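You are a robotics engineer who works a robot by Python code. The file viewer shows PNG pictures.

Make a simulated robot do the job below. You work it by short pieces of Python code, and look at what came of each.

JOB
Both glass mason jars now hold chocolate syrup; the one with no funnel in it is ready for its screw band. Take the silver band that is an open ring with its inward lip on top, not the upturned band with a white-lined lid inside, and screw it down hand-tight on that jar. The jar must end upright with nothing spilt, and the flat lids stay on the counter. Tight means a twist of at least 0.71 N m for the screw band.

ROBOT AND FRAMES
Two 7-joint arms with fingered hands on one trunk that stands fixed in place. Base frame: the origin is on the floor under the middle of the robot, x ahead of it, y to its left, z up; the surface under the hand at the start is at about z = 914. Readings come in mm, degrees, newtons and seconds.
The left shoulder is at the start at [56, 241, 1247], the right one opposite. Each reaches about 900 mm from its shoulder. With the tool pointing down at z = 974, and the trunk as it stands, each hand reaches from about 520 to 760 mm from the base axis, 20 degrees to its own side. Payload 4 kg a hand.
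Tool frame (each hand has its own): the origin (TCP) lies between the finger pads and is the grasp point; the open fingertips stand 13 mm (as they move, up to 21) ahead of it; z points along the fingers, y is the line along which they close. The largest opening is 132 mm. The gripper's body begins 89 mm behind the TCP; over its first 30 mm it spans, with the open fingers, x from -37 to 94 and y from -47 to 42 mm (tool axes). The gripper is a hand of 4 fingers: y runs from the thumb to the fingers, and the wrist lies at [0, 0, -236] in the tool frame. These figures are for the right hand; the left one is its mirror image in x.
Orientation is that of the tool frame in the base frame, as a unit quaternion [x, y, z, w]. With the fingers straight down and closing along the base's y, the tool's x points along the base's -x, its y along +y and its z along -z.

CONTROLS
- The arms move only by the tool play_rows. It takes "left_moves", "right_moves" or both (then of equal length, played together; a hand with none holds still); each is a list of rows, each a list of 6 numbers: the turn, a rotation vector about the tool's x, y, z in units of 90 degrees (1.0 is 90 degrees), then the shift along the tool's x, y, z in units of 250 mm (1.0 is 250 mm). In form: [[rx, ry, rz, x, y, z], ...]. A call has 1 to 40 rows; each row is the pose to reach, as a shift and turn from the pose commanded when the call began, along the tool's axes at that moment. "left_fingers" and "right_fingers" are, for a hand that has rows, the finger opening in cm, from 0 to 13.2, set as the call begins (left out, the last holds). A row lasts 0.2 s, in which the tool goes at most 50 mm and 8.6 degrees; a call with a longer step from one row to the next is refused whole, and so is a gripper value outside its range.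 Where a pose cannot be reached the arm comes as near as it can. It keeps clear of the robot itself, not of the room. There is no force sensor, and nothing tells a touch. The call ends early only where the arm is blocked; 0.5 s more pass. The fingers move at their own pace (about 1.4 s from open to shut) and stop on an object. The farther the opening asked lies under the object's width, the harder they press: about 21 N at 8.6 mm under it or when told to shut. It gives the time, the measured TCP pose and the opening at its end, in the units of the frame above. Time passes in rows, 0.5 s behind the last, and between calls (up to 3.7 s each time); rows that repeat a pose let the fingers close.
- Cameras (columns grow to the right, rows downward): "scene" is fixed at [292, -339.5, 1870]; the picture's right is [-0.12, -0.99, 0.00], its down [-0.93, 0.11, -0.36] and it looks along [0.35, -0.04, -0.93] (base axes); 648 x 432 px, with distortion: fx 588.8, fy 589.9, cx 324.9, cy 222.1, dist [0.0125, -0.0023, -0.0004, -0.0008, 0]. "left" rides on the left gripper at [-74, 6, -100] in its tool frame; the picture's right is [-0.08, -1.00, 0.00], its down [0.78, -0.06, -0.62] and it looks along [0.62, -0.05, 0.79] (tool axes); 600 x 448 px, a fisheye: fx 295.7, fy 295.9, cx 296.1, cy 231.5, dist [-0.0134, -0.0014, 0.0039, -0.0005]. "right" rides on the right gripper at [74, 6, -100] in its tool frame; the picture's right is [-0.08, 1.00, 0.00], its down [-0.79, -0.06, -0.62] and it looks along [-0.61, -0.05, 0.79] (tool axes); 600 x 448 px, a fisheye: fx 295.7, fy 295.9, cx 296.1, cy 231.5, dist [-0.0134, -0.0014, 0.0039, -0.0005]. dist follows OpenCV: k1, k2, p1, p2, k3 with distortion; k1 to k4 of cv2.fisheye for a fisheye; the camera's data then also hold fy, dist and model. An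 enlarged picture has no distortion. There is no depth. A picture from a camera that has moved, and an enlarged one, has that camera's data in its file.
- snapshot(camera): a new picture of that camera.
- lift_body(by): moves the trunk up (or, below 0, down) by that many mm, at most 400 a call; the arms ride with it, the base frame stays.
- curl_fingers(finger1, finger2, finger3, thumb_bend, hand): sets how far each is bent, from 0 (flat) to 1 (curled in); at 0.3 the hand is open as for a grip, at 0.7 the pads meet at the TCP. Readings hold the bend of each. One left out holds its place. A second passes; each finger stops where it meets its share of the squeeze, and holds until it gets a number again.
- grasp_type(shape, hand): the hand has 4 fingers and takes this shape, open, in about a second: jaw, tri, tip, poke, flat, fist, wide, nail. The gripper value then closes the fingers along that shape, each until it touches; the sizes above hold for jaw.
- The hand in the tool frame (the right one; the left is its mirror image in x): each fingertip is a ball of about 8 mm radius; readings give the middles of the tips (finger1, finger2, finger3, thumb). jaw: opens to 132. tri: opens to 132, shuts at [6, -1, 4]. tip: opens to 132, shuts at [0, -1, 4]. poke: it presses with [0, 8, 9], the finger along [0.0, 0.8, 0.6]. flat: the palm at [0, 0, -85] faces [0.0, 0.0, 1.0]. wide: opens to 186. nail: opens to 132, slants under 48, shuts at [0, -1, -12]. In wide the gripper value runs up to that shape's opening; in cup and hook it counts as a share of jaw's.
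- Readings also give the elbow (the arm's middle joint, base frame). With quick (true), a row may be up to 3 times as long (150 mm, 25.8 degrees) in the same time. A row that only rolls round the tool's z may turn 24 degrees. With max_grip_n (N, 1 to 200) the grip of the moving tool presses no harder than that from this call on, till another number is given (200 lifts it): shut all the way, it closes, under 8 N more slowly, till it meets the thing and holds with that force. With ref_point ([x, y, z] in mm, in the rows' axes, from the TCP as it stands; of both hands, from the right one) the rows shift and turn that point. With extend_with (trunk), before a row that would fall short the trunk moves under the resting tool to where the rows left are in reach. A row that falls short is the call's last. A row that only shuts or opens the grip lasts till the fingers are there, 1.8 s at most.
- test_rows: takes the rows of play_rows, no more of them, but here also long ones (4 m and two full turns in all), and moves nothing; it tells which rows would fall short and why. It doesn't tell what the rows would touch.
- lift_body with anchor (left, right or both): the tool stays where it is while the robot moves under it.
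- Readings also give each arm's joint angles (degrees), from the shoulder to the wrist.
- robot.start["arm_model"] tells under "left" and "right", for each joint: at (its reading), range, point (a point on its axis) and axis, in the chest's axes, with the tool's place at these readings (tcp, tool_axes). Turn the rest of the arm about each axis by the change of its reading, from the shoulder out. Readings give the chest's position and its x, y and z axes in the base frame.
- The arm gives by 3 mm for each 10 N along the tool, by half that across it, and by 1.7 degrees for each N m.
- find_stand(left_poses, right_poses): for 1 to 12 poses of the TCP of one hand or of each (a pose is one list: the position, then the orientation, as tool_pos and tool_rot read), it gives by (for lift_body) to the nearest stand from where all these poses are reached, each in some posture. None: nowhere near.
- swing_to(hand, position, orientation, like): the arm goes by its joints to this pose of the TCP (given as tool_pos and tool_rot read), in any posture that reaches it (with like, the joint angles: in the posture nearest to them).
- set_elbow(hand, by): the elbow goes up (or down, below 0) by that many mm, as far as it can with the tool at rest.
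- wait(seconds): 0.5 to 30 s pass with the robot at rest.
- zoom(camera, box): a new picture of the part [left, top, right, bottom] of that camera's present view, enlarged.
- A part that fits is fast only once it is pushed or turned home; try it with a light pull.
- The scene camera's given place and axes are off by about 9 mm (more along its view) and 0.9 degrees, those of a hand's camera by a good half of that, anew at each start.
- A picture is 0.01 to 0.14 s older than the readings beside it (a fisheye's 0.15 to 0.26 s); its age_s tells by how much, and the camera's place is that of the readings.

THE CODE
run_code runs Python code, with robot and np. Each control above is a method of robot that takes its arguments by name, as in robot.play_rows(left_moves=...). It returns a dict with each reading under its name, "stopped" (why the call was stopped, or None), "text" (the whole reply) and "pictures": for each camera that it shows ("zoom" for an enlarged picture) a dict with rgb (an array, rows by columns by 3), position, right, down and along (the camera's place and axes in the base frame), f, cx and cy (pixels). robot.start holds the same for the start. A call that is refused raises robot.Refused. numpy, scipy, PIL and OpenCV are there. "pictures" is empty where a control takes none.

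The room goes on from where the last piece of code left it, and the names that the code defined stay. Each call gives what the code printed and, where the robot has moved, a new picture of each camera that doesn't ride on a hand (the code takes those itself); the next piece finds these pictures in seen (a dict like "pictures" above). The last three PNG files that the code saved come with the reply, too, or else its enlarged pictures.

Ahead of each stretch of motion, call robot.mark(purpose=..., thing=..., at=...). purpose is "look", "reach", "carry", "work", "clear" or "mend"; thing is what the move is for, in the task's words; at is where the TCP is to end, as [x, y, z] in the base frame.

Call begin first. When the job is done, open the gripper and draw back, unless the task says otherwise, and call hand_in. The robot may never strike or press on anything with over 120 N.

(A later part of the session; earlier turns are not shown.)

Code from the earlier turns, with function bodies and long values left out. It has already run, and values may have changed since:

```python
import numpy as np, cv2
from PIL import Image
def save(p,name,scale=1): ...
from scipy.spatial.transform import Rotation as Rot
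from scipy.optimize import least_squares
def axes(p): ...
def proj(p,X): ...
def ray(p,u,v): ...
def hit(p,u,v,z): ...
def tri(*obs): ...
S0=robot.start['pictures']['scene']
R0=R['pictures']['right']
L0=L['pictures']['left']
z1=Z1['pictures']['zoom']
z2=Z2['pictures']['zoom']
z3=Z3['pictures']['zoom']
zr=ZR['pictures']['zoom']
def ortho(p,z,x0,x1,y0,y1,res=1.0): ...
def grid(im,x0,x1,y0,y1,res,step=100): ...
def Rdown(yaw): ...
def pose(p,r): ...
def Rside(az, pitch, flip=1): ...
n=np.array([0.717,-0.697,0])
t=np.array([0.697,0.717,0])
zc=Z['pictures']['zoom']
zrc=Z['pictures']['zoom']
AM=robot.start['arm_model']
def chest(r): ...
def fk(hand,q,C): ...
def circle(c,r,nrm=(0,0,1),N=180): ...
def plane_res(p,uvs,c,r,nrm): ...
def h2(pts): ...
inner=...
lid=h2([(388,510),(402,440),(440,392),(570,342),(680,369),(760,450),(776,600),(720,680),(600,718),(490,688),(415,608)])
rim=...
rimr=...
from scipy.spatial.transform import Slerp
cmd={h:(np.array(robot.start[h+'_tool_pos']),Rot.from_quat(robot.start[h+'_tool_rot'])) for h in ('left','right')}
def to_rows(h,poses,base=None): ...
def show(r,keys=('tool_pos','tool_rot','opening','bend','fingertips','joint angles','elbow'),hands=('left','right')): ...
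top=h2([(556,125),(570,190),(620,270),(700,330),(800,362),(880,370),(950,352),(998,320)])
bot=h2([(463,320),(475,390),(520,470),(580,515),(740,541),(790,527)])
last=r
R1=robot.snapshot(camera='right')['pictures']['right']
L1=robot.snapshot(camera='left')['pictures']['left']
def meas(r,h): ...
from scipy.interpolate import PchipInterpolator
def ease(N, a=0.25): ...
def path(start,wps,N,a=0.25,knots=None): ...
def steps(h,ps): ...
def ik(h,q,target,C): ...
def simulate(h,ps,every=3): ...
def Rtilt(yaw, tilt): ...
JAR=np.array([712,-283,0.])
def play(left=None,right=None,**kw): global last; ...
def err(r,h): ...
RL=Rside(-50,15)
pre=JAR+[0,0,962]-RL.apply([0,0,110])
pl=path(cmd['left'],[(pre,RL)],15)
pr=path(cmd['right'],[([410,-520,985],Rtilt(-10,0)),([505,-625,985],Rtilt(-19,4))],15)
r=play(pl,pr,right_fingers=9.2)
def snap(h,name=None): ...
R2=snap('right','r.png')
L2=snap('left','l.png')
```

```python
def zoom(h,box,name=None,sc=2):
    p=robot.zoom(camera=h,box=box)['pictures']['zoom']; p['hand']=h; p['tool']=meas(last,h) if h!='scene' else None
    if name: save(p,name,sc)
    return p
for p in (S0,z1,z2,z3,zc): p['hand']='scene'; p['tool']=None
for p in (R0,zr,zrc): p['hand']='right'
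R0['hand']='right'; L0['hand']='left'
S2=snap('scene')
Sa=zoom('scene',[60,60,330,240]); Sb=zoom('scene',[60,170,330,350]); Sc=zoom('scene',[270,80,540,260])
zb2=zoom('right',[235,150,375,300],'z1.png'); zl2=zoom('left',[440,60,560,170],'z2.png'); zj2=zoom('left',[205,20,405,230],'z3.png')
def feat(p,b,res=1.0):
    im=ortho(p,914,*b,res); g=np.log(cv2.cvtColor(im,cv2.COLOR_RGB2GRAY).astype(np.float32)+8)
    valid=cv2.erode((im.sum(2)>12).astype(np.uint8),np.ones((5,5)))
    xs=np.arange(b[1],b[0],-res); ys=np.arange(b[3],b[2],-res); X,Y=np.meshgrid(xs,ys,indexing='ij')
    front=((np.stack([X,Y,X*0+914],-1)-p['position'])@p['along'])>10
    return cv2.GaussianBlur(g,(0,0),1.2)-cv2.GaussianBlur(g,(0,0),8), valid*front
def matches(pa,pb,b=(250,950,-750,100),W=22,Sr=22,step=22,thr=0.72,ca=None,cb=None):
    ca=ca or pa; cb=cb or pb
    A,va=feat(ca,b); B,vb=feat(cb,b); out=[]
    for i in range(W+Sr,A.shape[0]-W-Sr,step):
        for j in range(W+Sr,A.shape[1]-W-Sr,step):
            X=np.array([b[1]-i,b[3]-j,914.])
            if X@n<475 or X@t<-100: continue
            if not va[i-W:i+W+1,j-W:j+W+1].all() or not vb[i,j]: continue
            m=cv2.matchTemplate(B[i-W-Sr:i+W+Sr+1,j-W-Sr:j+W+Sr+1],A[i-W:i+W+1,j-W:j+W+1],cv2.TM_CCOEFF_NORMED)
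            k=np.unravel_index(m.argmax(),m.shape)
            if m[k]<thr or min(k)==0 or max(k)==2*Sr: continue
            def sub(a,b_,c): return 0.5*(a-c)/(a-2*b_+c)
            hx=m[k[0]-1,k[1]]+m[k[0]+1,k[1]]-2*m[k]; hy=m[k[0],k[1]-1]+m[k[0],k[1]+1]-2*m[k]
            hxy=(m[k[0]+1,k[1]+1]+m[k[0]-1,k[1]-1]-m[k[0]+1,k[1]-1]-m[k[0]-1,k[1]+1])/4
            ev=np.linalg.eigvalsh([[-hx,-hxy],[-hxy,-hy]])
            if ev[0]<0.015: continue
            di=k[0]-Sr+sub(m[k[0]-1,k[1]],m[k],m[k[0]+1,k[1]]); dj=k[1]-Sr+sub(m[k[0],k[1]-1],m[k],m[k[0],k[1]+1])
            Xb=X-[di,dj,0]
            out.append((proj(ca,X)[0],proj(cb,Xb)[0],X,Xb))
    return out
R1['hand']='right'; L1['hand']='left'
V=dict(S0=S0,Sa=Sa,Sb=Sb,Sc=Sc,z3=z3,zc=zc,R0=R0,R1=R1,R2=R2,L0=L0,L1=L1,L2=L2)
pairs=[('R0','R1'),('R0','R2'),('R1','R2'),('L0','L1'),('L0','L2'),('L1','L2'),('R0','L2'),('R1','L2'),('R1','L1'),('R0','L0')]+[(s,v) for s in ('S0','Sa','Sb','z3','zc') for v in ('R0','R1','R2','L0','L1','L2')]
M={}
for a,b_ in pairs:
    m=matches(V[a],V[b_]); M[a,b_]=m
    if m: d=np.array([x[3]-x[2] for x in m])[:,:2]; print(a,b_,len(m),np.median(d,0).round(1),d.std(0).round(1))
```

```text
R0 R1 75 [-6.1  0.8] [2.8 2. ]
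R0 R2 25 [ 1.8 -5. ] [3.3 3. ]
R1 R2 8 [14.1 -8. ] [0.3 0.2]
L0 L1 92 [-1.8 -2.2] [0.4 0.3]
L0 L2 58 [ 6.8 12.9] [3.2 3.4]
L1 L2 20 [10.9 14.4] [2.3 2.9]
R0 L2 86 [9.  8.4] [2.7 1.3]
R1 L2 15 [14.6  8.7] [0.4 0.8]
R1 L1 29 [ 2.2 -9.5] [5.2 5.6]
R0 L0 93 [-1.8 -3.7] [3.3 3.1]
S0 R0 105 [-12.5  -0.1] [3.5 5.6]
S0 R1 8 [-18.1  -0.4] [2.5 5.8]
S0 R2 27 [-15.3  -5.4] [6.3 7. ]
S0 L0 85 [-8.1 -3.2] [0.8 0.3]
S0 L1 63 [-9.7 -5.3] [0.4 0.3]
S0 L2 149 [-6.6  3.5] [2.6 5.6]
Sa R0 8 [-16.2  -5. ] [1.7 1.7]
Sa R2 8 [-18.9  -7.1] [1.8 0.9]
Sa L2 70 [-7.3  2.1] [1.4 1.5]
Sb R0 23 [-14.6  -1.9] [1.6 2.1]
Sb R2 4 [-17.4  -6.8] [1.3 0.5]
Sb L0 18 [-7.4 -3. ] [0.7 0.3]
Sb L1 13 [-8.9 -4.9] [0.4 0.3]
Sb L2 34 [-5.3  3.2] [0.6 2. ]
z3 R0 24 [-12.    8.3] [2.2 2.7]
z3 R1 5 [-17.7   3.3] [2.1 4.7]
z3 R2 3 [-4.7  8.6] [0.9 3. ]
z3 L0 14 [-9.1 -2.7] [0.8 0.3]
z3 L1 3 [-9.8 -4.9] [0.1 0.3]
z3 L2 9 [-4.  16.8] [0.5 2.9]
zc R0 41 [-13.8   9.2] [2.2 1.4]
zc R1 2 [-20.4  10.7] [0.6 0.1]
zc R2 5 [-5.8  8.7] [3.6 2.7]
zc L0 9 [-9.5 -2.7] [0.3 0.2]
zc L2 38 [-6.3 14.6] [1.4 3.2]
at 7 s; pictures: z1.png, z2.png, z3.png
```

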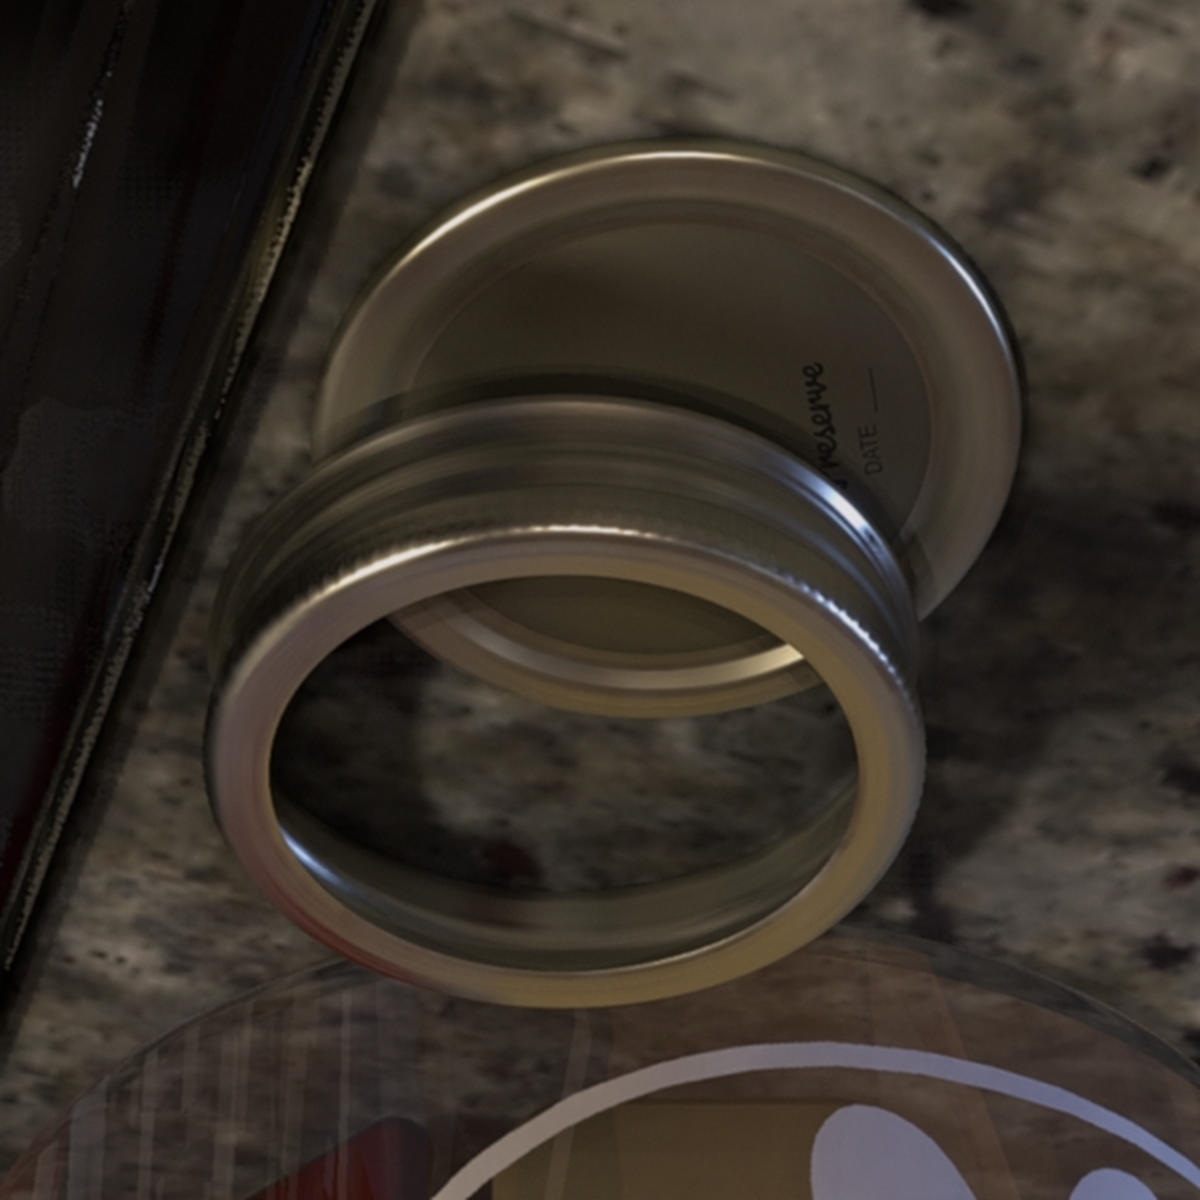

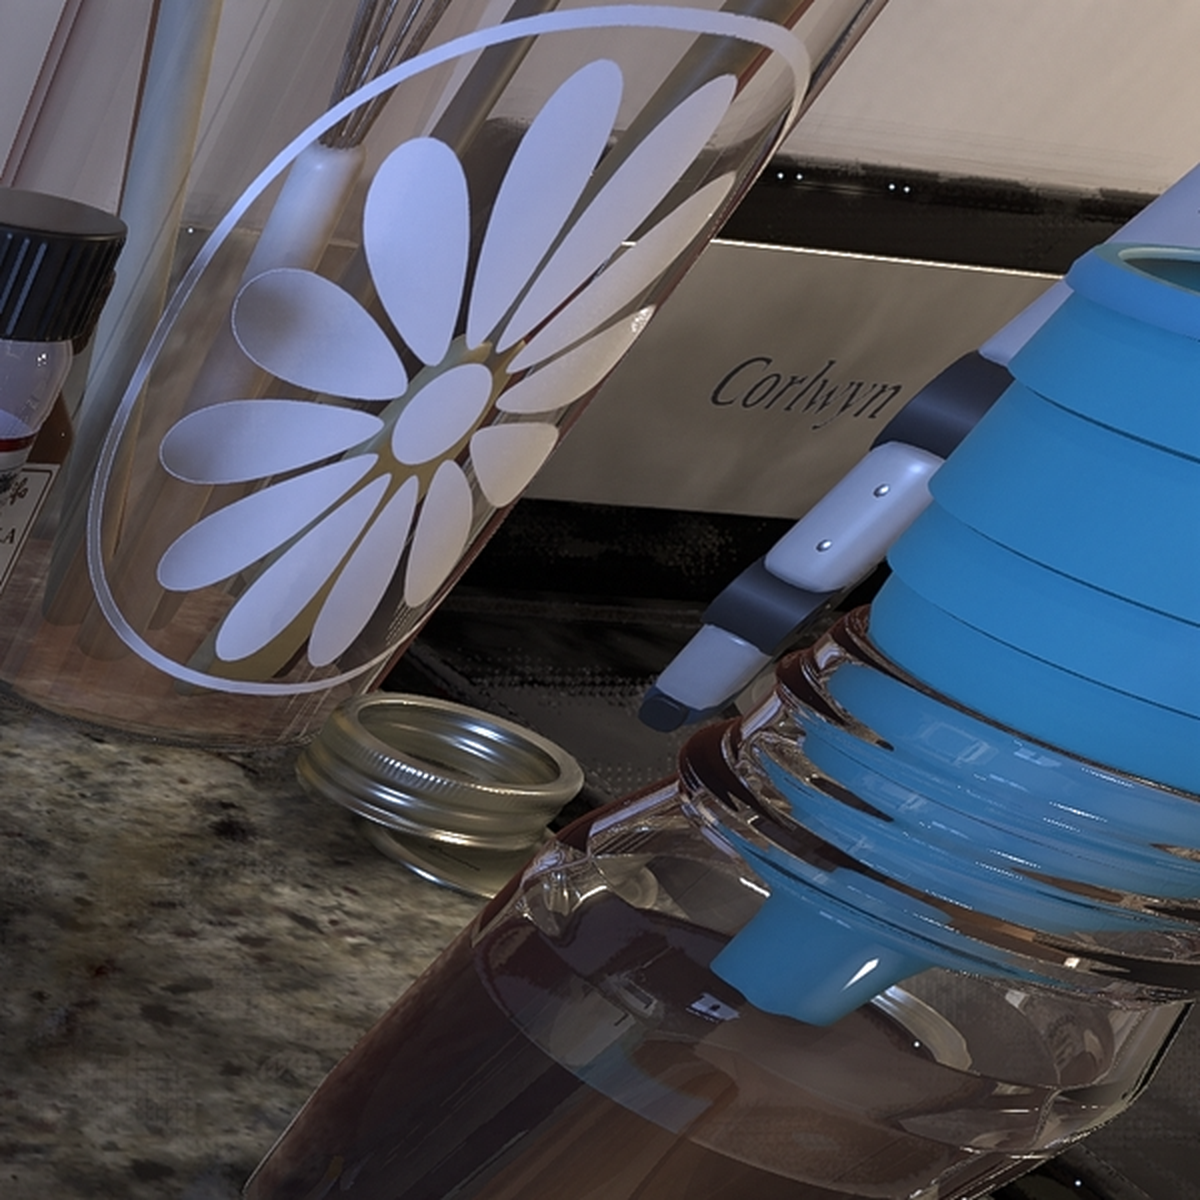

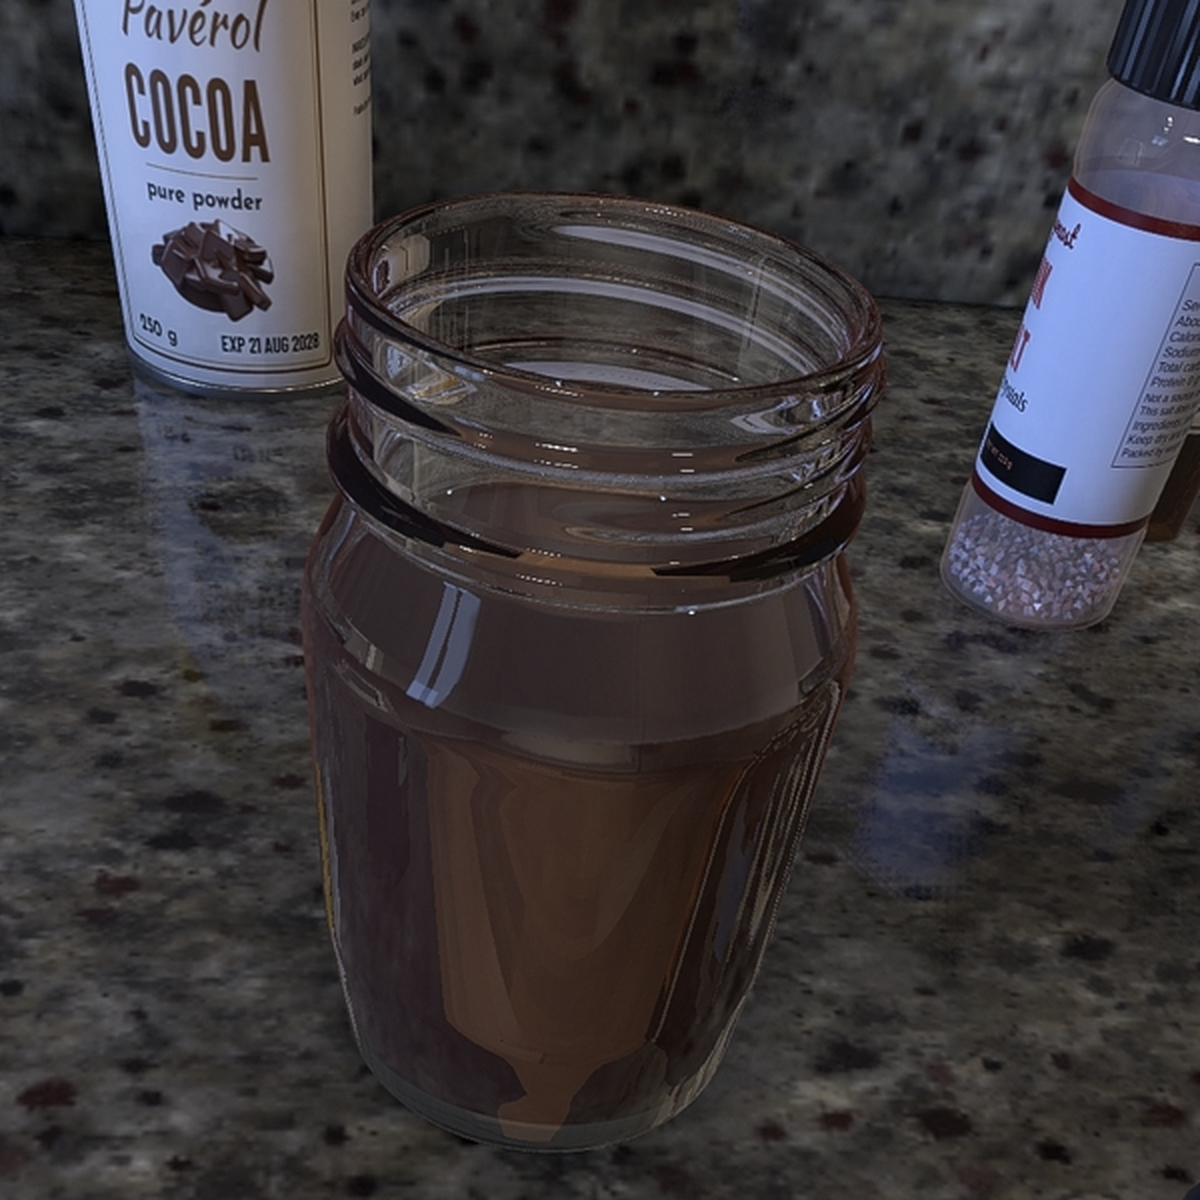

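```python
CAL={h:np.zeros(6) for h in ('scene','left','right')}  # rotvec deg (cam axes), shift mm (cam axes)
def cal(p,extra=None,C=None):
    x=(C or CAL)[p['hand']].copy()
    if extra is not None: x=x+extra
    A=axes(p); U,_,Vt=np.linalg.svd(A); A=U@Vt
    A2=Rot.from_rotvec(np.radians(x[:3])).as_matrix().T@A
    q=dict(p); q['position']=p['position']+x[3:]@A; q['right'],q['down'],q['along']=A2
    return q
def camdirs(p,uvs):
    q=dict(p); q['right'],q['down'],q['along']=np.eye(3)
    return np.array([ray(q,u,v) for u,v in uvs])
def bundle(M,V,extra_res=None,zsig=1.0,verbose=True):
    hv=[k for k in V if V[k]['hand']!='scene']
    data=[(a,b,camdirs(V[a],[x[0] for x in m]),camdirs(V[b],[x[1] for x in m])) for (a,b),m in M.items() if m]
    def unpack(x):
        C={h:x[6*i:6*i+6] for i,h in enumerate(('scene','left','right'))}
        E={k:x[19+6*i:25+6*i] for i,k in enumerate(hv)}
        return C,E,x[18]
    def f(x,det=False):
        C,E,z=unpack(x); cams={k:cal(V[k],E.get(k),C) for k in V}; res=[]
        for a,b,da,db in data:
            P=[]
            for k,d in ((a,da),(b,db)):
                c=cams[k]; w=d@axes(c); P.append(c['position']+w*((914+z-c['position'][2])/w[:,2])[:,None])
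            e=(P[0]-P[1])[:,:2]; res.append((e/0.7).ravel())
            if det: print(a,b,len(e),np.median(e,0).round(1),np.median(abs(e)).round(2),end=' | ')
        r=np.concatenate(res); r=np.sign(r)*np.sqrt(np.log1p(r*r))
        pri=[C['scene']/np.array([.6]*3+[6,6,9]),C['left']/np.array([.45]*3+[4]*3),C['right']/np.array([.45]*3+[4]*3),[z/zsig]]+[E[k]/np.array([.12]*3+[.6]*3) for k in hv]
        if extra_res: pri.append(extra_res(C))
        return np.concatenate([r]+pri)
    x0=np.r_[CAL['scene'],CAL['left'],CAL['right'],0,np.zeros(6*len(hv))]
    s=least_squares(f,x0); C,E,z=unpack(s.x)
    if verbose:
        f(s.x,True); sd=np.sqrt(np.diag(np.linalg.inv(s.jac.T@s.jac))); print()
        for i,h in enumerate(C): print(h,C[h].round(2),sd[6*i:6*i+6].round(2))
        print('z',z); 
        for k in E: print(k,E[k].round(2))
    return C,E,z
C,E,zz=bundle(M,V); CAL.update(C)
def draw(p,curves,name,sc=2,pts=()):
    im=cv2.resize(p['rgb'],None,fx=sc,fy=sc,interpolation=cv2.INTER_CUBIC)
    im=np.clip(255*(im/255.)**0.7,0,255).astype(np.uint8)
    cols=[(0,255,0),(255,0,0),(0,200,255),(255,255,0),(255,0,255)]
    for i,c in enumerate(curves):
        for u,v in (proj(p,c)+.5)*sc-.5:
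            if abs(u)<1e4 and abs(v)<1e4: cv2.circle(im,(int(round(u)),int(round(v))),1,cols[i%5],-1)
    Image.fromarray(im).save(name)
def ballc(p,c,r): 
    d=c-p['position']; return circle(c,r,d,40)
for p,nm in ((R2,'r.png'),(L2,'l.png')):
    q=cal(p); tp=p['tool'][0]+p['tool'][1].apply(np.array(p['tips']))
    draw(q,[ballc(q,c,8) for c in tp],nm)
```

```text
R0 R1 75 [ 0.1 -0. ] 0.15 | R0 R2 25 [ 0.1 -0. ] 0.24 | R1 R2 8 [ 0.1 -0.1] 0.09 | L0 L1 92 [0. 0.] 0.09 | L0 L2 58 [ 0. -0.] 0.15 | L1 L2 20 [0.1 0. ] 0.16 | R0 L2 86 [-0. -0.] 0.17 | R1 L2 15 [-0.  0.] 0.16 | R1 L1 29 [-0.   0.1] 0.32 | R0 L0 93 [-0.  0.] 0.14 | S0 R0 105 [0.2 0.1] 0.19 | S0 R1 8 [0.  0.1] 0.27 | S0 R2 27 [-0.1  0.2] 0.35 | S0 L0 85 [0.1 0.1] 0.11 | S0 L1 63 [0.  0.1] 0.08 | S0 L2 149 [0.2 0.2] 0.22 | Sa R0 8 [-0.  -0.1] 0.21 | Sa R2 8 [ 0.1 -0.2] 0.26 | Sa L2 70 [-0.2 -0.1] 0.18 | Sb R0 23 [-0.2 -0.3] 0.26 | Sb R2 4 [ 0.1 -0.3] 0.11 | Sb L0 18 [-0.3 -0.4] 0.31 | Sb L1 13 [-0.2 -0.3] 0.27 | Sb L2 34 [-0.2 -0.3] 0.25 | z3 R0 24 [-0.3 -0.4] 0.35 | z3 R1 5 [-0.6 -0.6] 0.58 | z3 R2 3 [-0.7 -0.6] 0.62 | z3 L0 14 [-0.2 -0.2] 0.27 | z3 L1 3 [-0.2 -0.3] 0.26 | z3 L2 9 [-0.4 -0.6] 0.38 | zc R0 41 [-0.1 -0.1] 0.22 | zc R1 2 [ 0.3 -0.2] 0.2 | zc R2 5 [-0.6 -0.1] 0.51 | zc L0 9 [-0.1 -0.2] 0.19 | zc L2 38 [-0.1 -0.1] 0.17 | 
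scene [-0.8   0.13 -0.24 -0.79 -9.75 15.81] [0.08 0.07 0.08 1.75 1.66 2.14]
left [ 0.13  0.34 -0.46  2.69 -4.73  1.92] [0.07 0.07 0.1  1.82 0.6  1.31]
right [-0.09  0.31 -0.28 -7.03  7.5  -5.31] [0.08 0.09 0.1  1.45 1.02 0.82]
z 0.5209889759530087
R0 [ 0.03  0.02 -0.01  0.26 -1.   -0.04]
R1 [-0.11 -0.02  0.03 -0.14  1.34 -0.34]
R2 [ 0.07  0.02 -0.04 -0.28 -0.17  0.26]
L0 [ 0.03 -0.09  0.09  0.62  0.24  0.45]
L1 [ 0.13  0.07  0.11 -1.12 -0.5  -0.57]
L2 [-0.15  0.05 -0.23  0.56  0.16  0.17]
at 7 s; pictures: r.png, l.png
```

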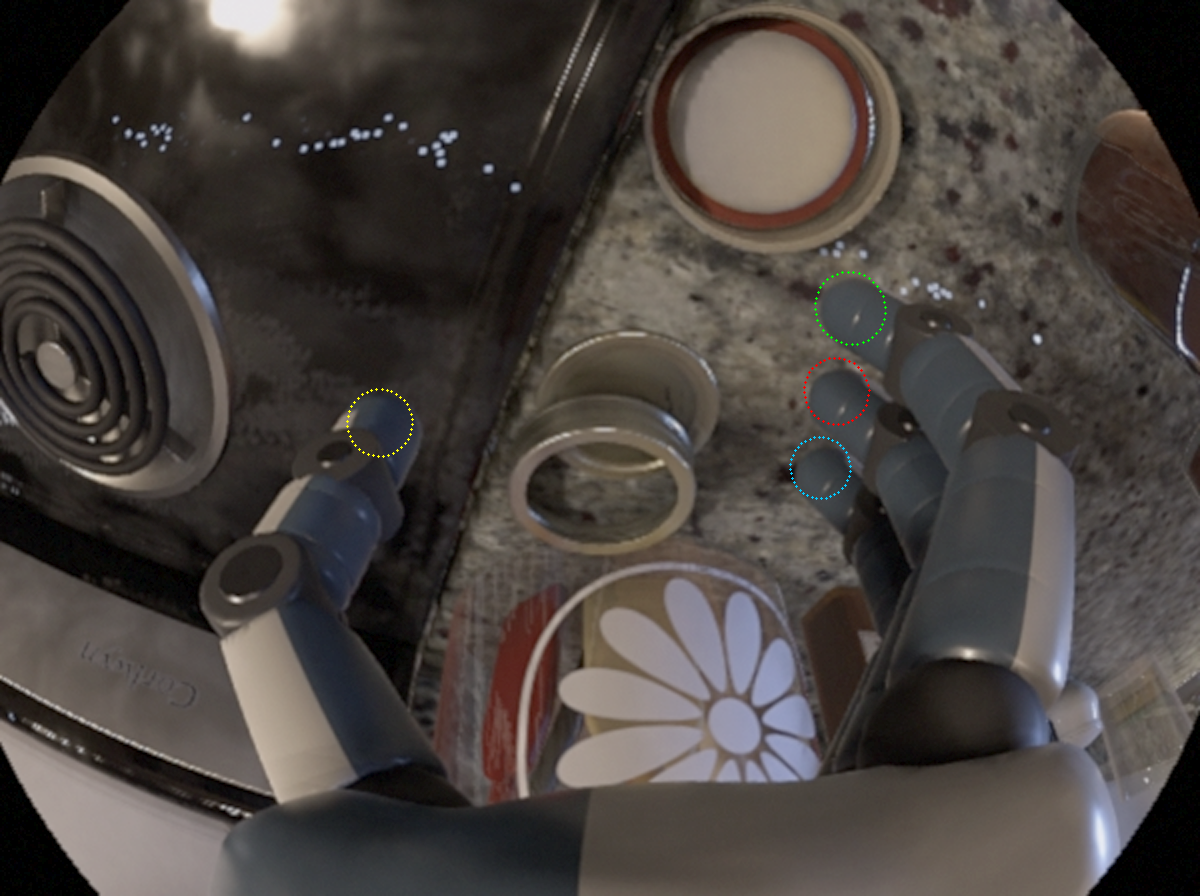

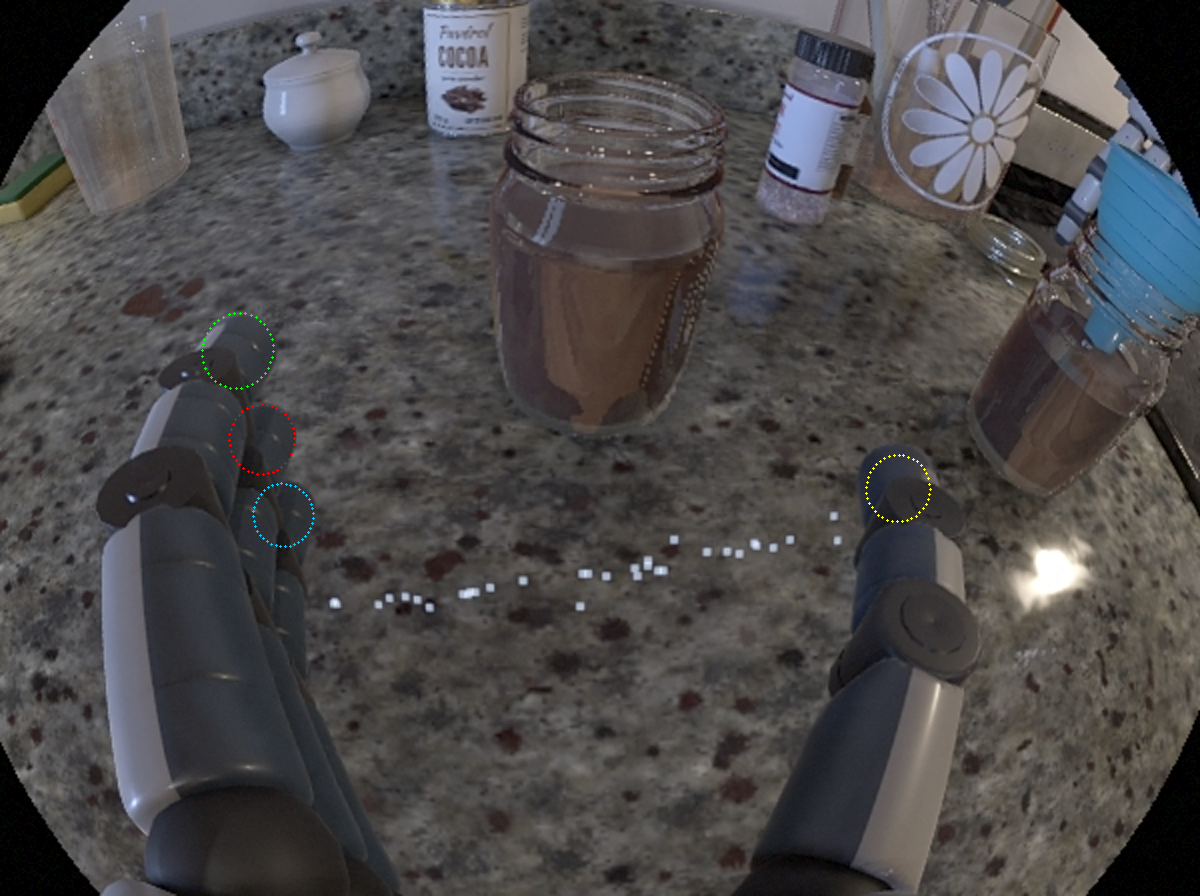

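```python
zt1=zoom('right',[375,125,495,280]); zt2=zoom('right',[135,175,235,275]); zt3=zoom('left',[70,140,200,290]); zt4=zoom('left',[400,200,500,300])
def tipsw(h): 
    p,r=meas(last,h); return p+r.apply(np.array(last[h+'_fingertips']))
ims=[]
for z_,h in ((zt1,'right'),(zt2,'right'),(zt3,'left'),(zt4,'left')):
    q=cal(z_); draw(q,[ballc(q,c,8) for c in tipsw(h)],'tmp.png',1); ims.append(np.array(Image.open('tmp.png'))); print(z_['rgb'].shape,proj(q,tipsw(h)).round())
Image.fromarray(np.vstack([np.hstack(ims[:2]),np.hstack(ims[2:])])).save('a.png')
import os; os.remove('tmp.png')
```

```text
(600, 600, 3) [[ 222.  153.]
 [ 187.  298.]
 [ 155.  425.]
 [-564.  351.]]
(600, 600, 3) [[1611.  -88.]
 [1554.  145.]
 [1502.  348.]
 [ 352.  230.]]
(600, 600, 3) [[ 280.  172.]
 [ 342.  327.]
 [ 384.  454.]
 [1401.  409.]]
(600, 600, 3) [[-1322.   -73.]
 [-1235.   145.]
 [-1176.   322.]
 [  251.   259.]]
at 7 s; pictures: a.png
```

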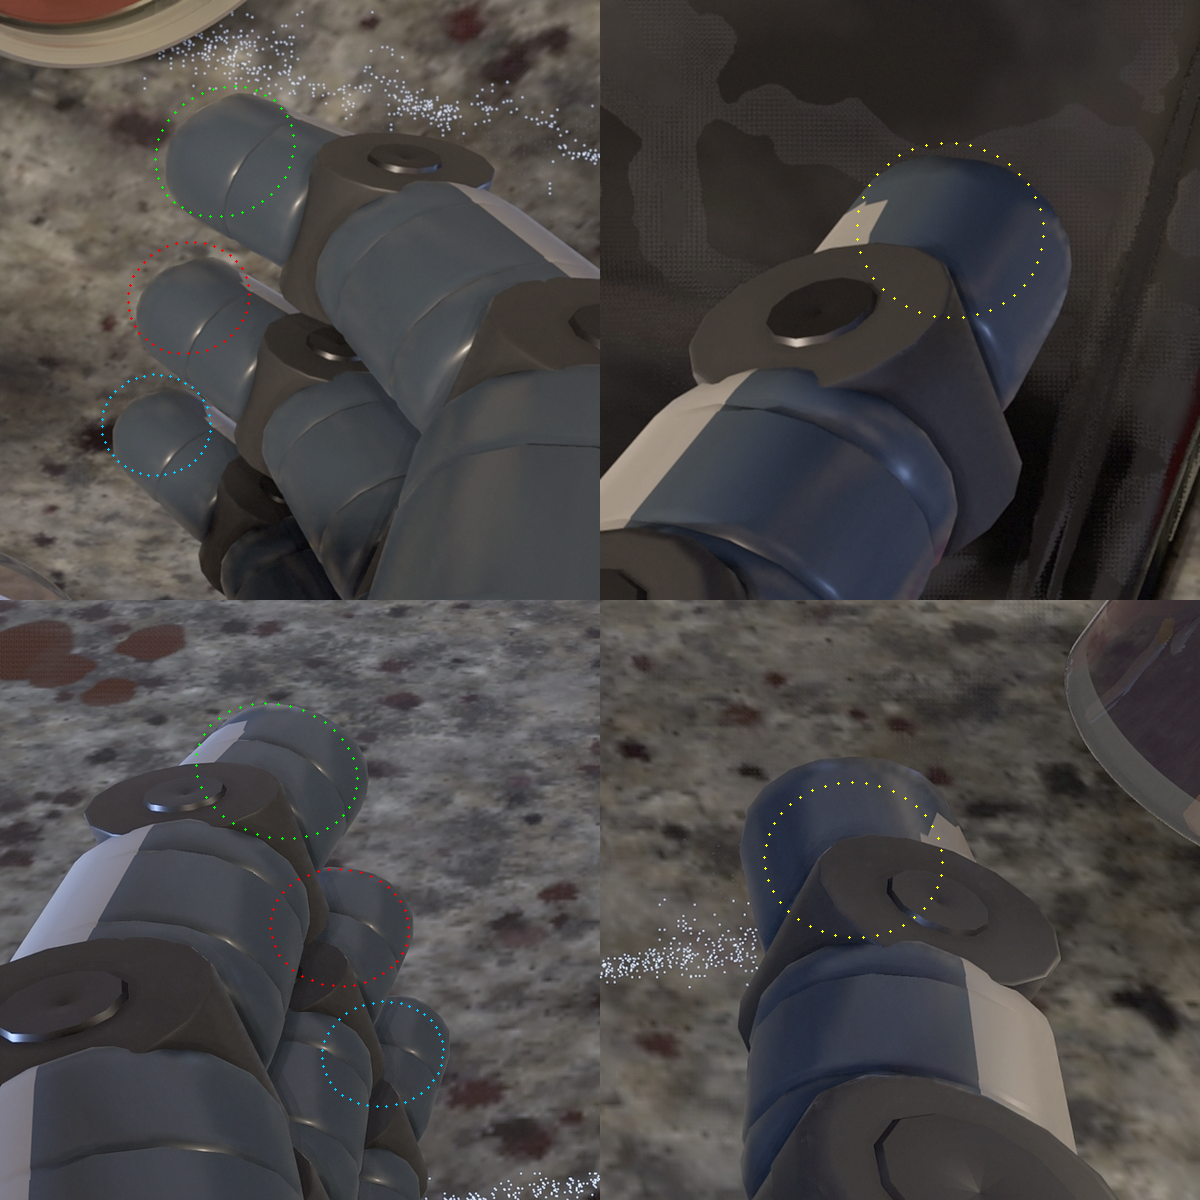

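```python
TR=tipsw('right'); TL=tipsw('left')
tipobs=[(zt1,TR[0],228,156),(zt1,TR[1],194,311),(zt1,TR[2],163,438),(zt2,TR[3],365,243),(zt3,TL[0],285,174),(zt3,TL[1],344,326),(zt3,TL[2],388,451),(zt4,TL[3],250,252)]
def tipres(C):
    out=[]
    for p,X,u,v in tipobs:
        q=cal(p,None,C); d=(X-q['position'])@q['along']; out.append((proj(q,X)[0]-[u,v])*d/q['f']/0.8)
    return np.concatenate(out)
C,E,zz=bundle(M,V,tipres); CAL.update(C); print(tipres(C).round(1))
cz1=cal(z1); czb=cal(zb2,E['R2']); czl=cal(zl2,E['L2']); czj=cal(zj2,E['L2']); czc=cal(zc); cz2=cal(z2); czr=cal(zr,E['R0'])
inner_r=h2([(269,770),(290,695),(370,622),(460,588),(560,575),(680,590),(790,643),(860,765),(840,860),(750,935),(660,963),(570,971),(450,953),(340,900),(285,832)])
inner_l=h2([(358,718),(375,705),(410,701),(470,714),(530,741),(560,770),(545,786),(500,785),(440,770),(385,744)])
def nb(x): v=np.array([x[0],x[1],1]); return v/np.linalg.norm(v)
s=least_squares(lambda x:np.r_[plane_res(cz1,inner,x[:3],x[3],nb(x[4:])),2*plane_res(czb,inner_r,x[:3],x[3],nb(x[4:])),0.3*plane_res(czl,inner_l,x[:3],x[3],nb(x[4:]))],[570,-658,933,29,0,0]); print('band inner',s.x.round(3),s.fun.round(1))
BT=s.x[:3]; BN=nb(s.x[4:]); RIN=s.x[3]
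botb_r=h2([(250,525),(330,455),(440,410),(560,395),(680,409),(800,457),(880,525)])
botb_in=h2([(330,833),(450,883),(600,900),(730,870),(810,822)])
outer_r=h2([(204,770),(230,860),(320,945),(450,997),(570,1008),(700,988),(830,925),(905,835),(926,750)])
s=least_squares(lambda x:plane_res(czb,outer_r,BT-BN*1.0,x[0],BN),[36]); print('outer top r',s.x,s.fun.round(1))
s=least_squares(lambda x:np.r_[plane_res(czb,botb_r,BT-BN*x[0],x[1],BN),plane_res(czb,botb_in,BT-BN*x[0],x[1]-1.5,BN)],[17,36]); print('height, bottom r',s.x,s.fun.round(1))
lid_r=h2([(313,440),(350,322),(450,215),(570,155),(700,136),(850,168),(970,258),(1024,400),(1000,530),(940,600)])
s=least_squares(lambda x:np.r_[plane_res(cz1,lid,x[:3],x[3],[0,0,1]),plane_res(czb,lid_r,x[:3],x[3],[0,0,1])],[550,-640,916,34]); print('lid',s.x.round(1),s.fun.round(1)); LID=s.x
cb_r=h2([(10,1150),(150,1045),(300,975),(900,930),(1050,990),(1180,1085)]); cb_l=h2([(0,682),(100,728),(200,749),(290,745)])
s=least_squares(lambda x:np.r_[plane_res(czb,cb_r,np.r_[x[:2],917],x[2],[0,0,1]),plane_res(czc,bot,np.r_[x[:2],917],x[2],[0,0,1]),0.3*plane_res(czl,cb_l,np.r_[x[:2],917],x[2],[0,0,1])],[690,-700,95]); print('crock',s.x.round(1),s.fun.round(1)); CR=s.x
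for z in (1080,1100,1120):
    s=least_squares(lambda x:plane_res(czc,top,np.r_[x[:2],z],x[2],[0,0,1]),[690,-690,75]); print(z,s.x.round())
for u,v in h2([(375,692),(560,440),(720,222),(885,0)]):
    d=ray(czl,u,v); o=czl['position']; k=((CR[:2]-o[:2])@d[:2])/(d[:2]@d[:2]); X=o+k*d; print('crock wall r',np.linalg.norm(X[:2]-CR[:2]).round(1),'z',X[2].round())
rim_l=h2([(345,275),(375,228),(450,200),(540,192),(660,203),(780,238),(860,285),(882,330),(850,370),(770,394),(670,398),(550,383),(440,350),(370,312)])
s=least_squares(lambda x:np.r_[plane_res(cz2,rim,x[:3],x[3],[0,0,1]),.5*plane_res(czr,rimr,x[:3],x[3],[0,0,1]),plane_res(czj,rim_l,x[:3],x[3],[0,0,1])],[710,-284,1025,33]); print('rim',s.x.round(2),s.fun.round(1)); RIM=s.x
for u,v in h2([(330,470),(303,620),(312,740),(330,900),(348,1010),(865,490),(857,630),(830,760),(790,900),(750,1000)]):
    d=ray(czj,u,v); o=czj['position']; k=((RIM[:2]-o[:2])@d[:2])/(d[:2]@d[:2]); X=o+k*d; print('jar wall r',np.linalg.norm(X[:2]-RIM[:2]).round(1),'z',X[2].round())
print('band-crock',np.linalg.norm(BT[:2]-CR[:2]),np.degrees(np.arctan2(*(CR[:2]-BT[:2])[::-1])))
```

```text
R0 R1 75 [ 0.1 -0. ] 0.15 | R0 R2 25 [ 0.1 -0.1] 0.26 | R1 R2 8 [ 0.1 -0.1] 0.09 | L0 L1 92 [0. 0.] 0.08 | L0 L2 58 [ 0. -0.] 0.15 | L1 L2 20 [0.1 0. ] 0.16 | R0 L2 86 [-0. -0.] 0.17 | R1 L2 15 [-0.  0.] 0.16 | R1 L1 29 [-0.   0.1] 0.31 | R0 L0 93 [-0.  0.] 0.14 | S0 R0 105 [0.2 0.1] 0.19 | S0 R1 8 [0.  0.1] 0.26 | S0 R2 27 [-0.1  0.2] 0.33 | S0 L0 85 [0.1 0.1] 0.12 | S0 L1 63 [0.  0.1] 0.08 | S0 L2 149 [0.2 0.2] 0.22 | Sa R0 8 [-0.  -0.1] 0.21 | Sa R2 8 [ 0.1 -0.2] 0.25 | Sa L2 70 [-0.2 -0.1] 0.18 | Sb R0 23 [-0.2 -0.3] 0.25 | Sb R2 4 [ 0.1 -0.3] 0.11 | Sb L0 18 [-0.3 -0.4] 0.31 | Sb L1 13 [-0.2 -0.3] 0.28 | Sb L2 34 [-0.2 -0.3] 0.25 | z3 R0 24 [-0.3 -0.4] 0.34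 | z3 R1 5 [-0.6 -0.6] 0.58 | z3 R2 3 [-0.7 -0.6] 0.66 | z3 L0 14 [-0.2 -0.2] 0.27 | z3 L1 3 [-0.2 -0.3] 0.26 | z3 L2 9 [-0.4 -0.6] 0.4 | zc R0 41 [-0.1 -0.1] 0.22 | zc R1 2 [ 0.3 -0.2] 0.21 | zc R2 5 [-0.6 -0.1] 0.49 | zc L0 9 [-0.1 -0.2] 0.19 | zc L2 38 [-0.2 -0.1] 0.18 | 
scene [-0.79  0.12 -0.2  -0.03 -9.12 14.38] [0.08 0.06 0.07 1.12 1.4  1.11]
left [ 0.12  0.31 -0.43  2.55 -4.46  1.86] [0.07 0.07 0.09 0.4  0.34 0.43]
right [-0.08  0.27 -0.25 -7.88  6.43 -5.55] [0.08 0.08 0.09 0.42 0.4  0.56]
z -0.11081591391445664
R0 [ 0.01  0.04  0.    0.56 -0.81 -0.36]
R1 [-0.12  0.01  0.03  0.15  1.42 -0.31]
R2 [ 0.03  0.02 -0.02 -0.44  0.19  0.36]
L0 [ 0.03 -0.09  0.08  0.62  0.29  0.47]
L1 [ 0.14  0.06  0.1  -1.15 -0.57 -0.35]
L2 [-0.15  0.09 -0.23  0.9   0.14  0.36]
[ 0.1  0.9 -0.3 -1.  -0.6 -1.3 -0.2 -0.  -0.5 -0.6 -0.1 -0.  -0.4  0.2
  0.3  0.6]
band inner [ 5.75281e+02 -6.56870e+02  9.32888e+02  2.88000e+01  3.20000e-02
 -4.60000e-02] [-0.5 -1.2 -1.1 -0.9 -0.7 -0.   0.8  1.   1.2  0.3  0.1  0.2  0.   0.1
 -0.3 -0.7 -0.5 -0.2  0.1 -0.4  1.1  1.2  0.3 -0.2 -0.5  0.1 -0.2 -0.
 -1.  -0.3 -0.1 -0.3  0.1  0.9  1.3  1.4  0.7]
outer top r [35.84033583] [-0.5  0.4  0.9  1.2  0.7 -0.  -0.7 -1.2 -0.9]
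height, bottom r [15.27083489 36.72308917] [ 0.1  0.1  0.1 -0.  -0.1 -0.  -0.   0.5  0.1  0.5 -0.2 -1. ]
lid [ 552.6 -636.9  917.6   33.7] [ 0.1  0.3 -0.3 -0.3  0.6  0.7  0.4  0.3  0.1  0.5 -0.  -0.5 -0.8 -0.7
 -0.1  0.3  0.4  0.1 -0.3  0.1 -0.7]
crock [ 695.9 -697.2   91.7] [-0.1 -2.1 -2.   0.8 -1.  -2.7  1.4 -0.1  1.3  0.9  1.1  2.3 -2.2  0.7
  1.5  0.6]
1080 [ 710. -708.   98.]
1100 [ 700. -699.   96.]
1120 [ 689. -689.   93.]
crock wall r 93.3 z 925.0
crock wall r 92.7 z 997.0
crock wall r 92.2 z 1044.0
crock wall r 92.3 z 1083.0
rim [ 705.   -286.01 1033.27   31.35] [-0.2  0.1 -0.1  0.2  0.4  0.7  0.3  0.8  1.2  0.7  1.2  0.5 -1.  -0.6
 -0.8 -0.8  0.3  1.4  2.2  1.1  0.4 -0.1 -0.7  0.  -0.8 -0.8 -0.7 -0.8
 -1.1 -0.4  0.1  0.2 -0.1 -0.5 -0.9 -0.7  0. ]
jar wall r 34.1 z 1012.0
jar wall r 38.7 z 992.0
jar wall r 38.7 z 974.0
jar wall r 37.5 z 943.0
jar wall r 35.6 z 917.0
jar wall r 34.3 z 1017.0
jar wall r 38.1 z 1000.0
jar wall r 39.6 z 980.0
jar wall r 39.9 z 955.0
jar wall r 38.1 z 931.0
band-crock 127.1820915417448 -18.50739704431115
at 7 s; pictures: none, as the robot has not moved
```

```python
zs=zoom('right',[0,40,330,340]); q=cal(zs,E['R2'])
def line(tv,z,n0=700,n1=950): return np.array([n*k+t*tv+[0,0,z] for k in np.arange(n0,n1,4)])
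n=n/np.linalg.norm(n); t=t/np.linalg.norm(t)
draw(q,[line(-118,914),line(-140,914)],'z1.png',2)
zw=zoom('scene',[30,160,270,360]); save(zw,'z2.png',2)
zs2=zoom('scene',[420,200,648,420]); q2=cal(zs2); draw(q2,[line(-118,914),line(-140,914)],'z3.png',2)
```

```text
at 7 s; pictures: z1.png, z2.png, z3.png
```

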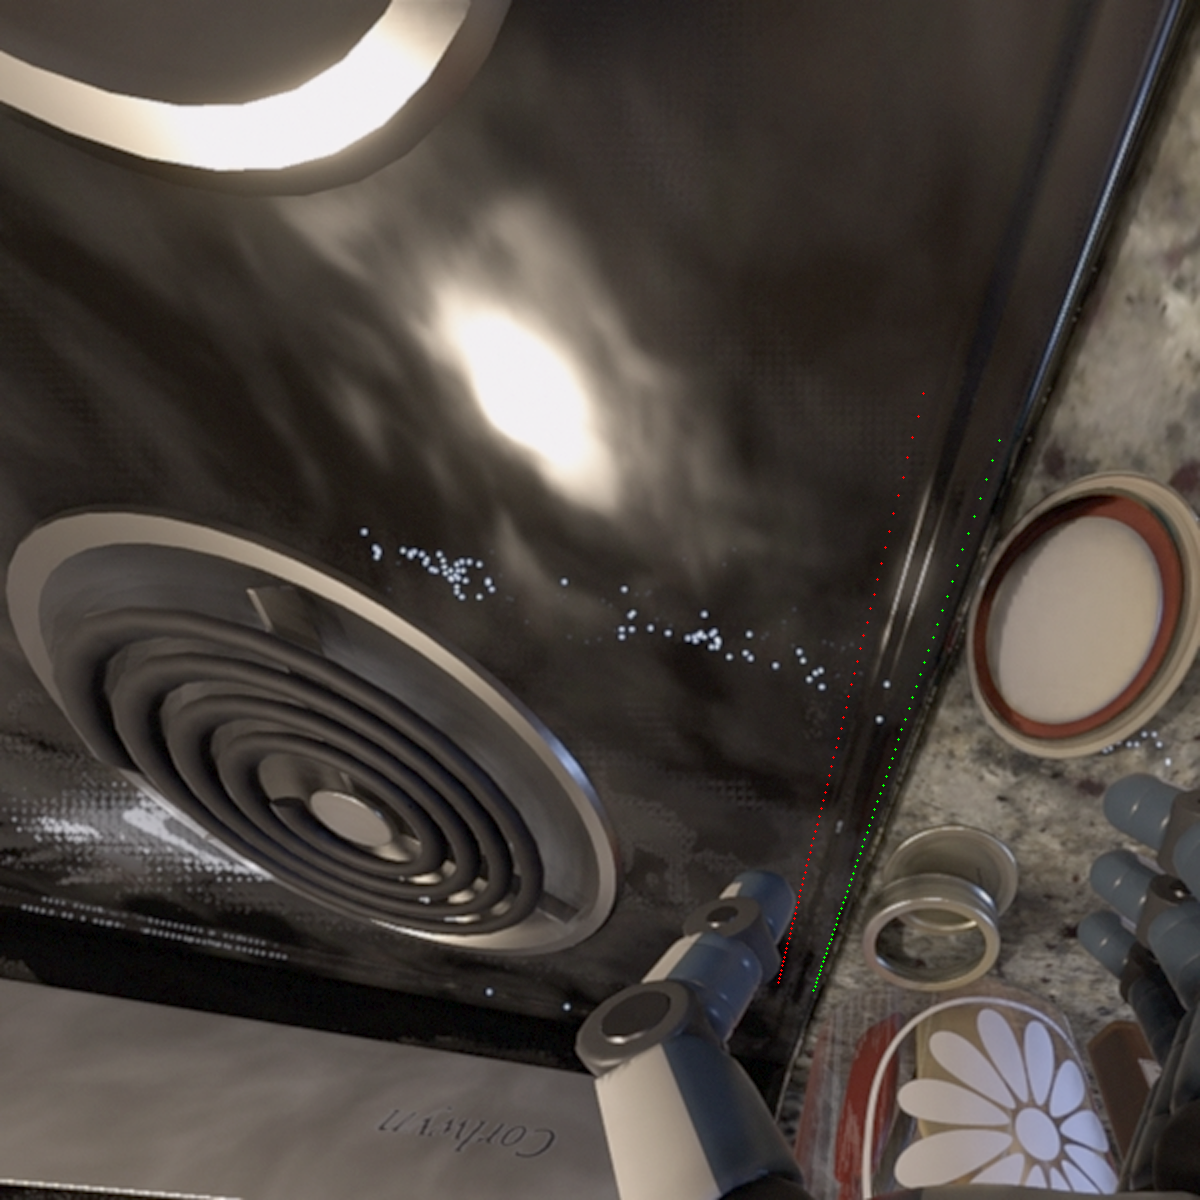

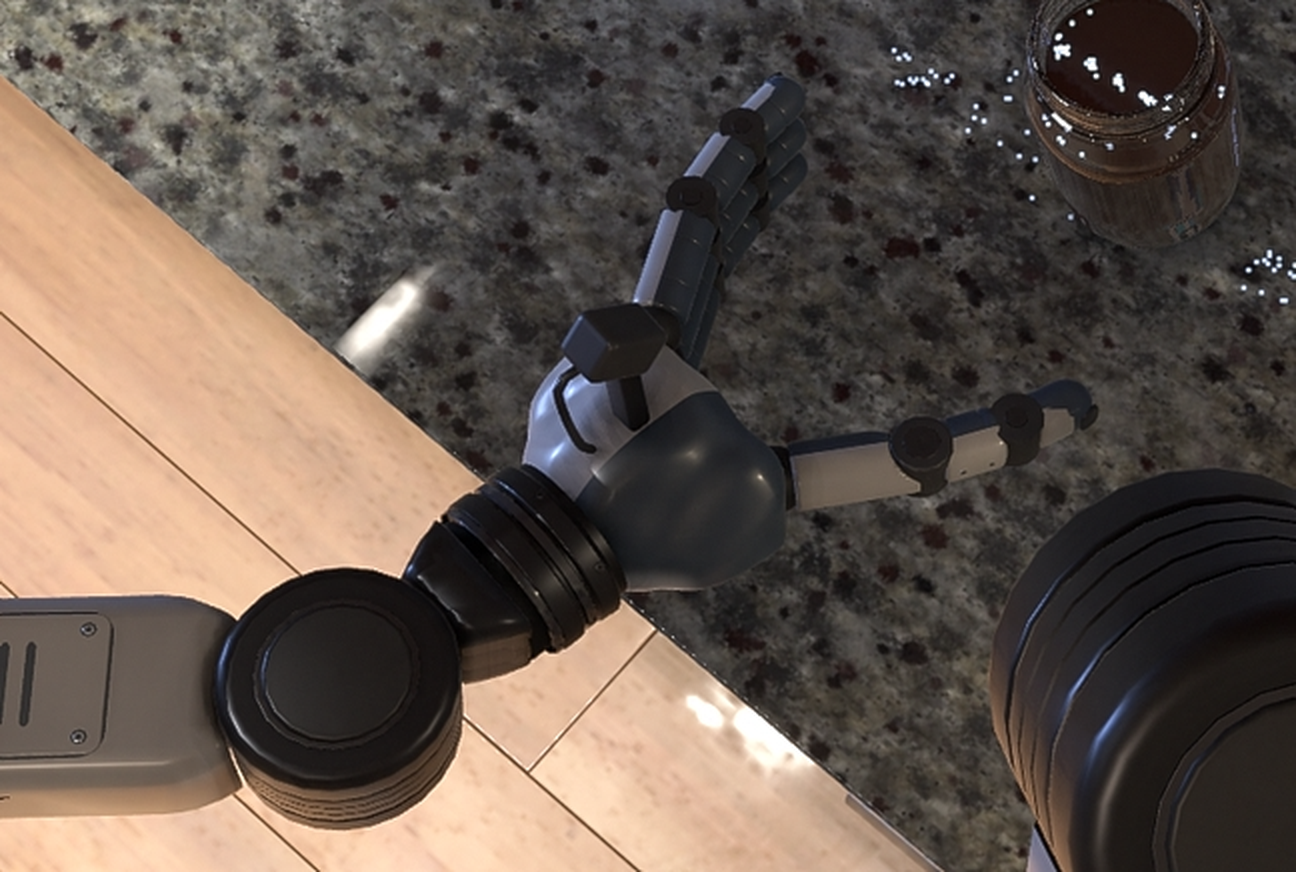

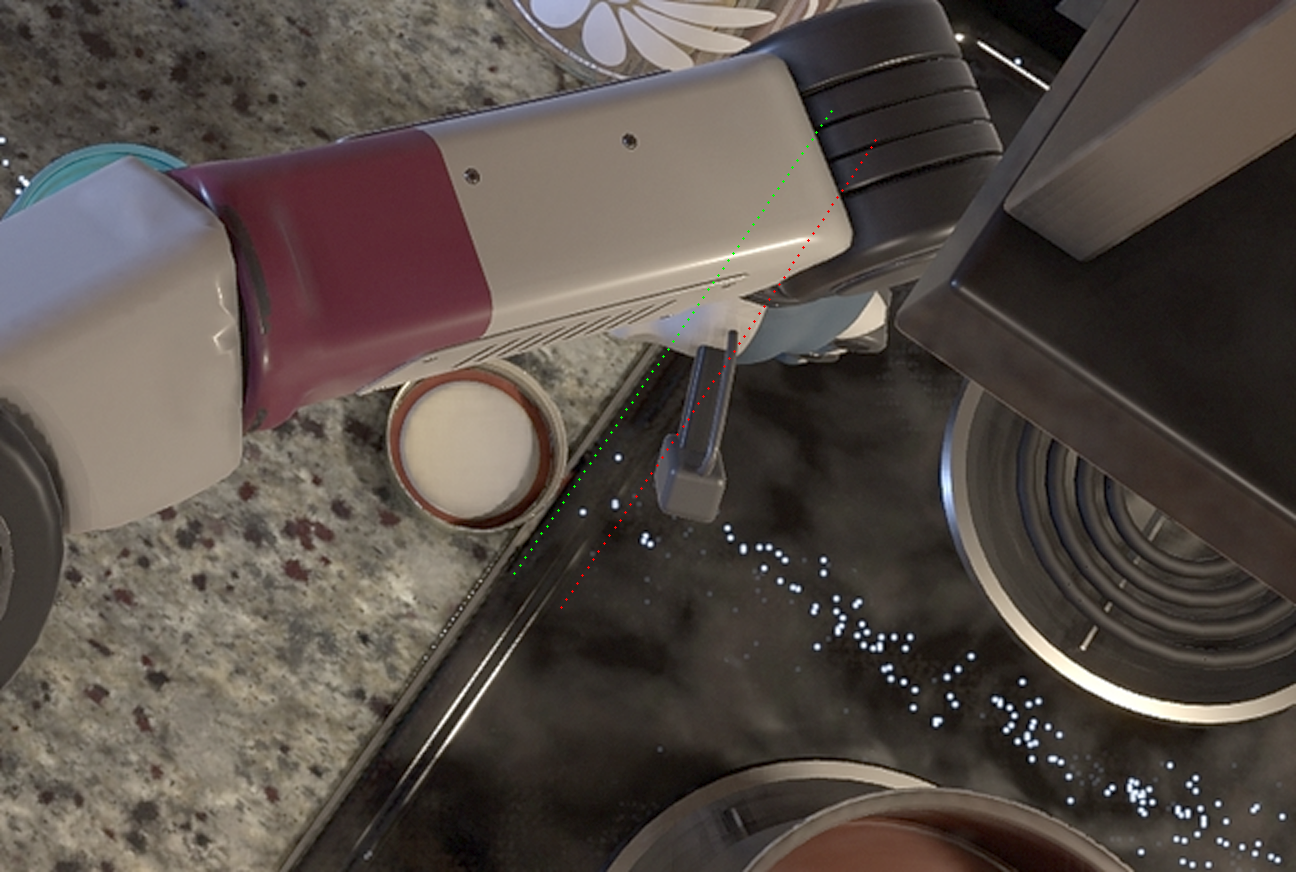

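```python
pr_=h2([(8,580),(40,530),(100,512),(250,546),(400,616),(540,723),(600,810),(617,880),(595,935),(520,953),(420,940)])
ps_=h2([(962,385),(941,470),(960,560),(1020,645),(1110,703),(1200,722),(1290,710)])
s=least_squares(lambda x:np.r_[plane_res(q,pr_,x[:3],x[3],[0,0,1]),plane_res(q2,ps_,x[:3],x[3],[0,0,1])],[420,-840,916,88]); print('pan',s.x.round(1),s.fun.round(1))
zl3=zoom('left',[485,85,535,135]); q3=cal(zl3,E['L2']); draw(q3,[line(-110,914,850,1000),line(-122,920,850,1000),line(-132,920,850,1000)],'z1.png',2)
zl4=zoom('left',[545,170,600,250]); q4=cal(zl4,E['L2']); draw(q4,[line(-110,914,560,800),line(-122,920,560,800),line(-132,920,560,800)],'z2.png',2)
```

```text
pan [ 418.5 -835.6  922.5   87.9] [ 0.5 -0.3 -0.4 -2.4 -1.2  1.5  0.1 -1.2  0.6 -1.3  0.5 -0.3  1.   1.4
  0.7 -0.3 -0.6  1.8]
at 7 s; pictures: z1.png, z2.png
```

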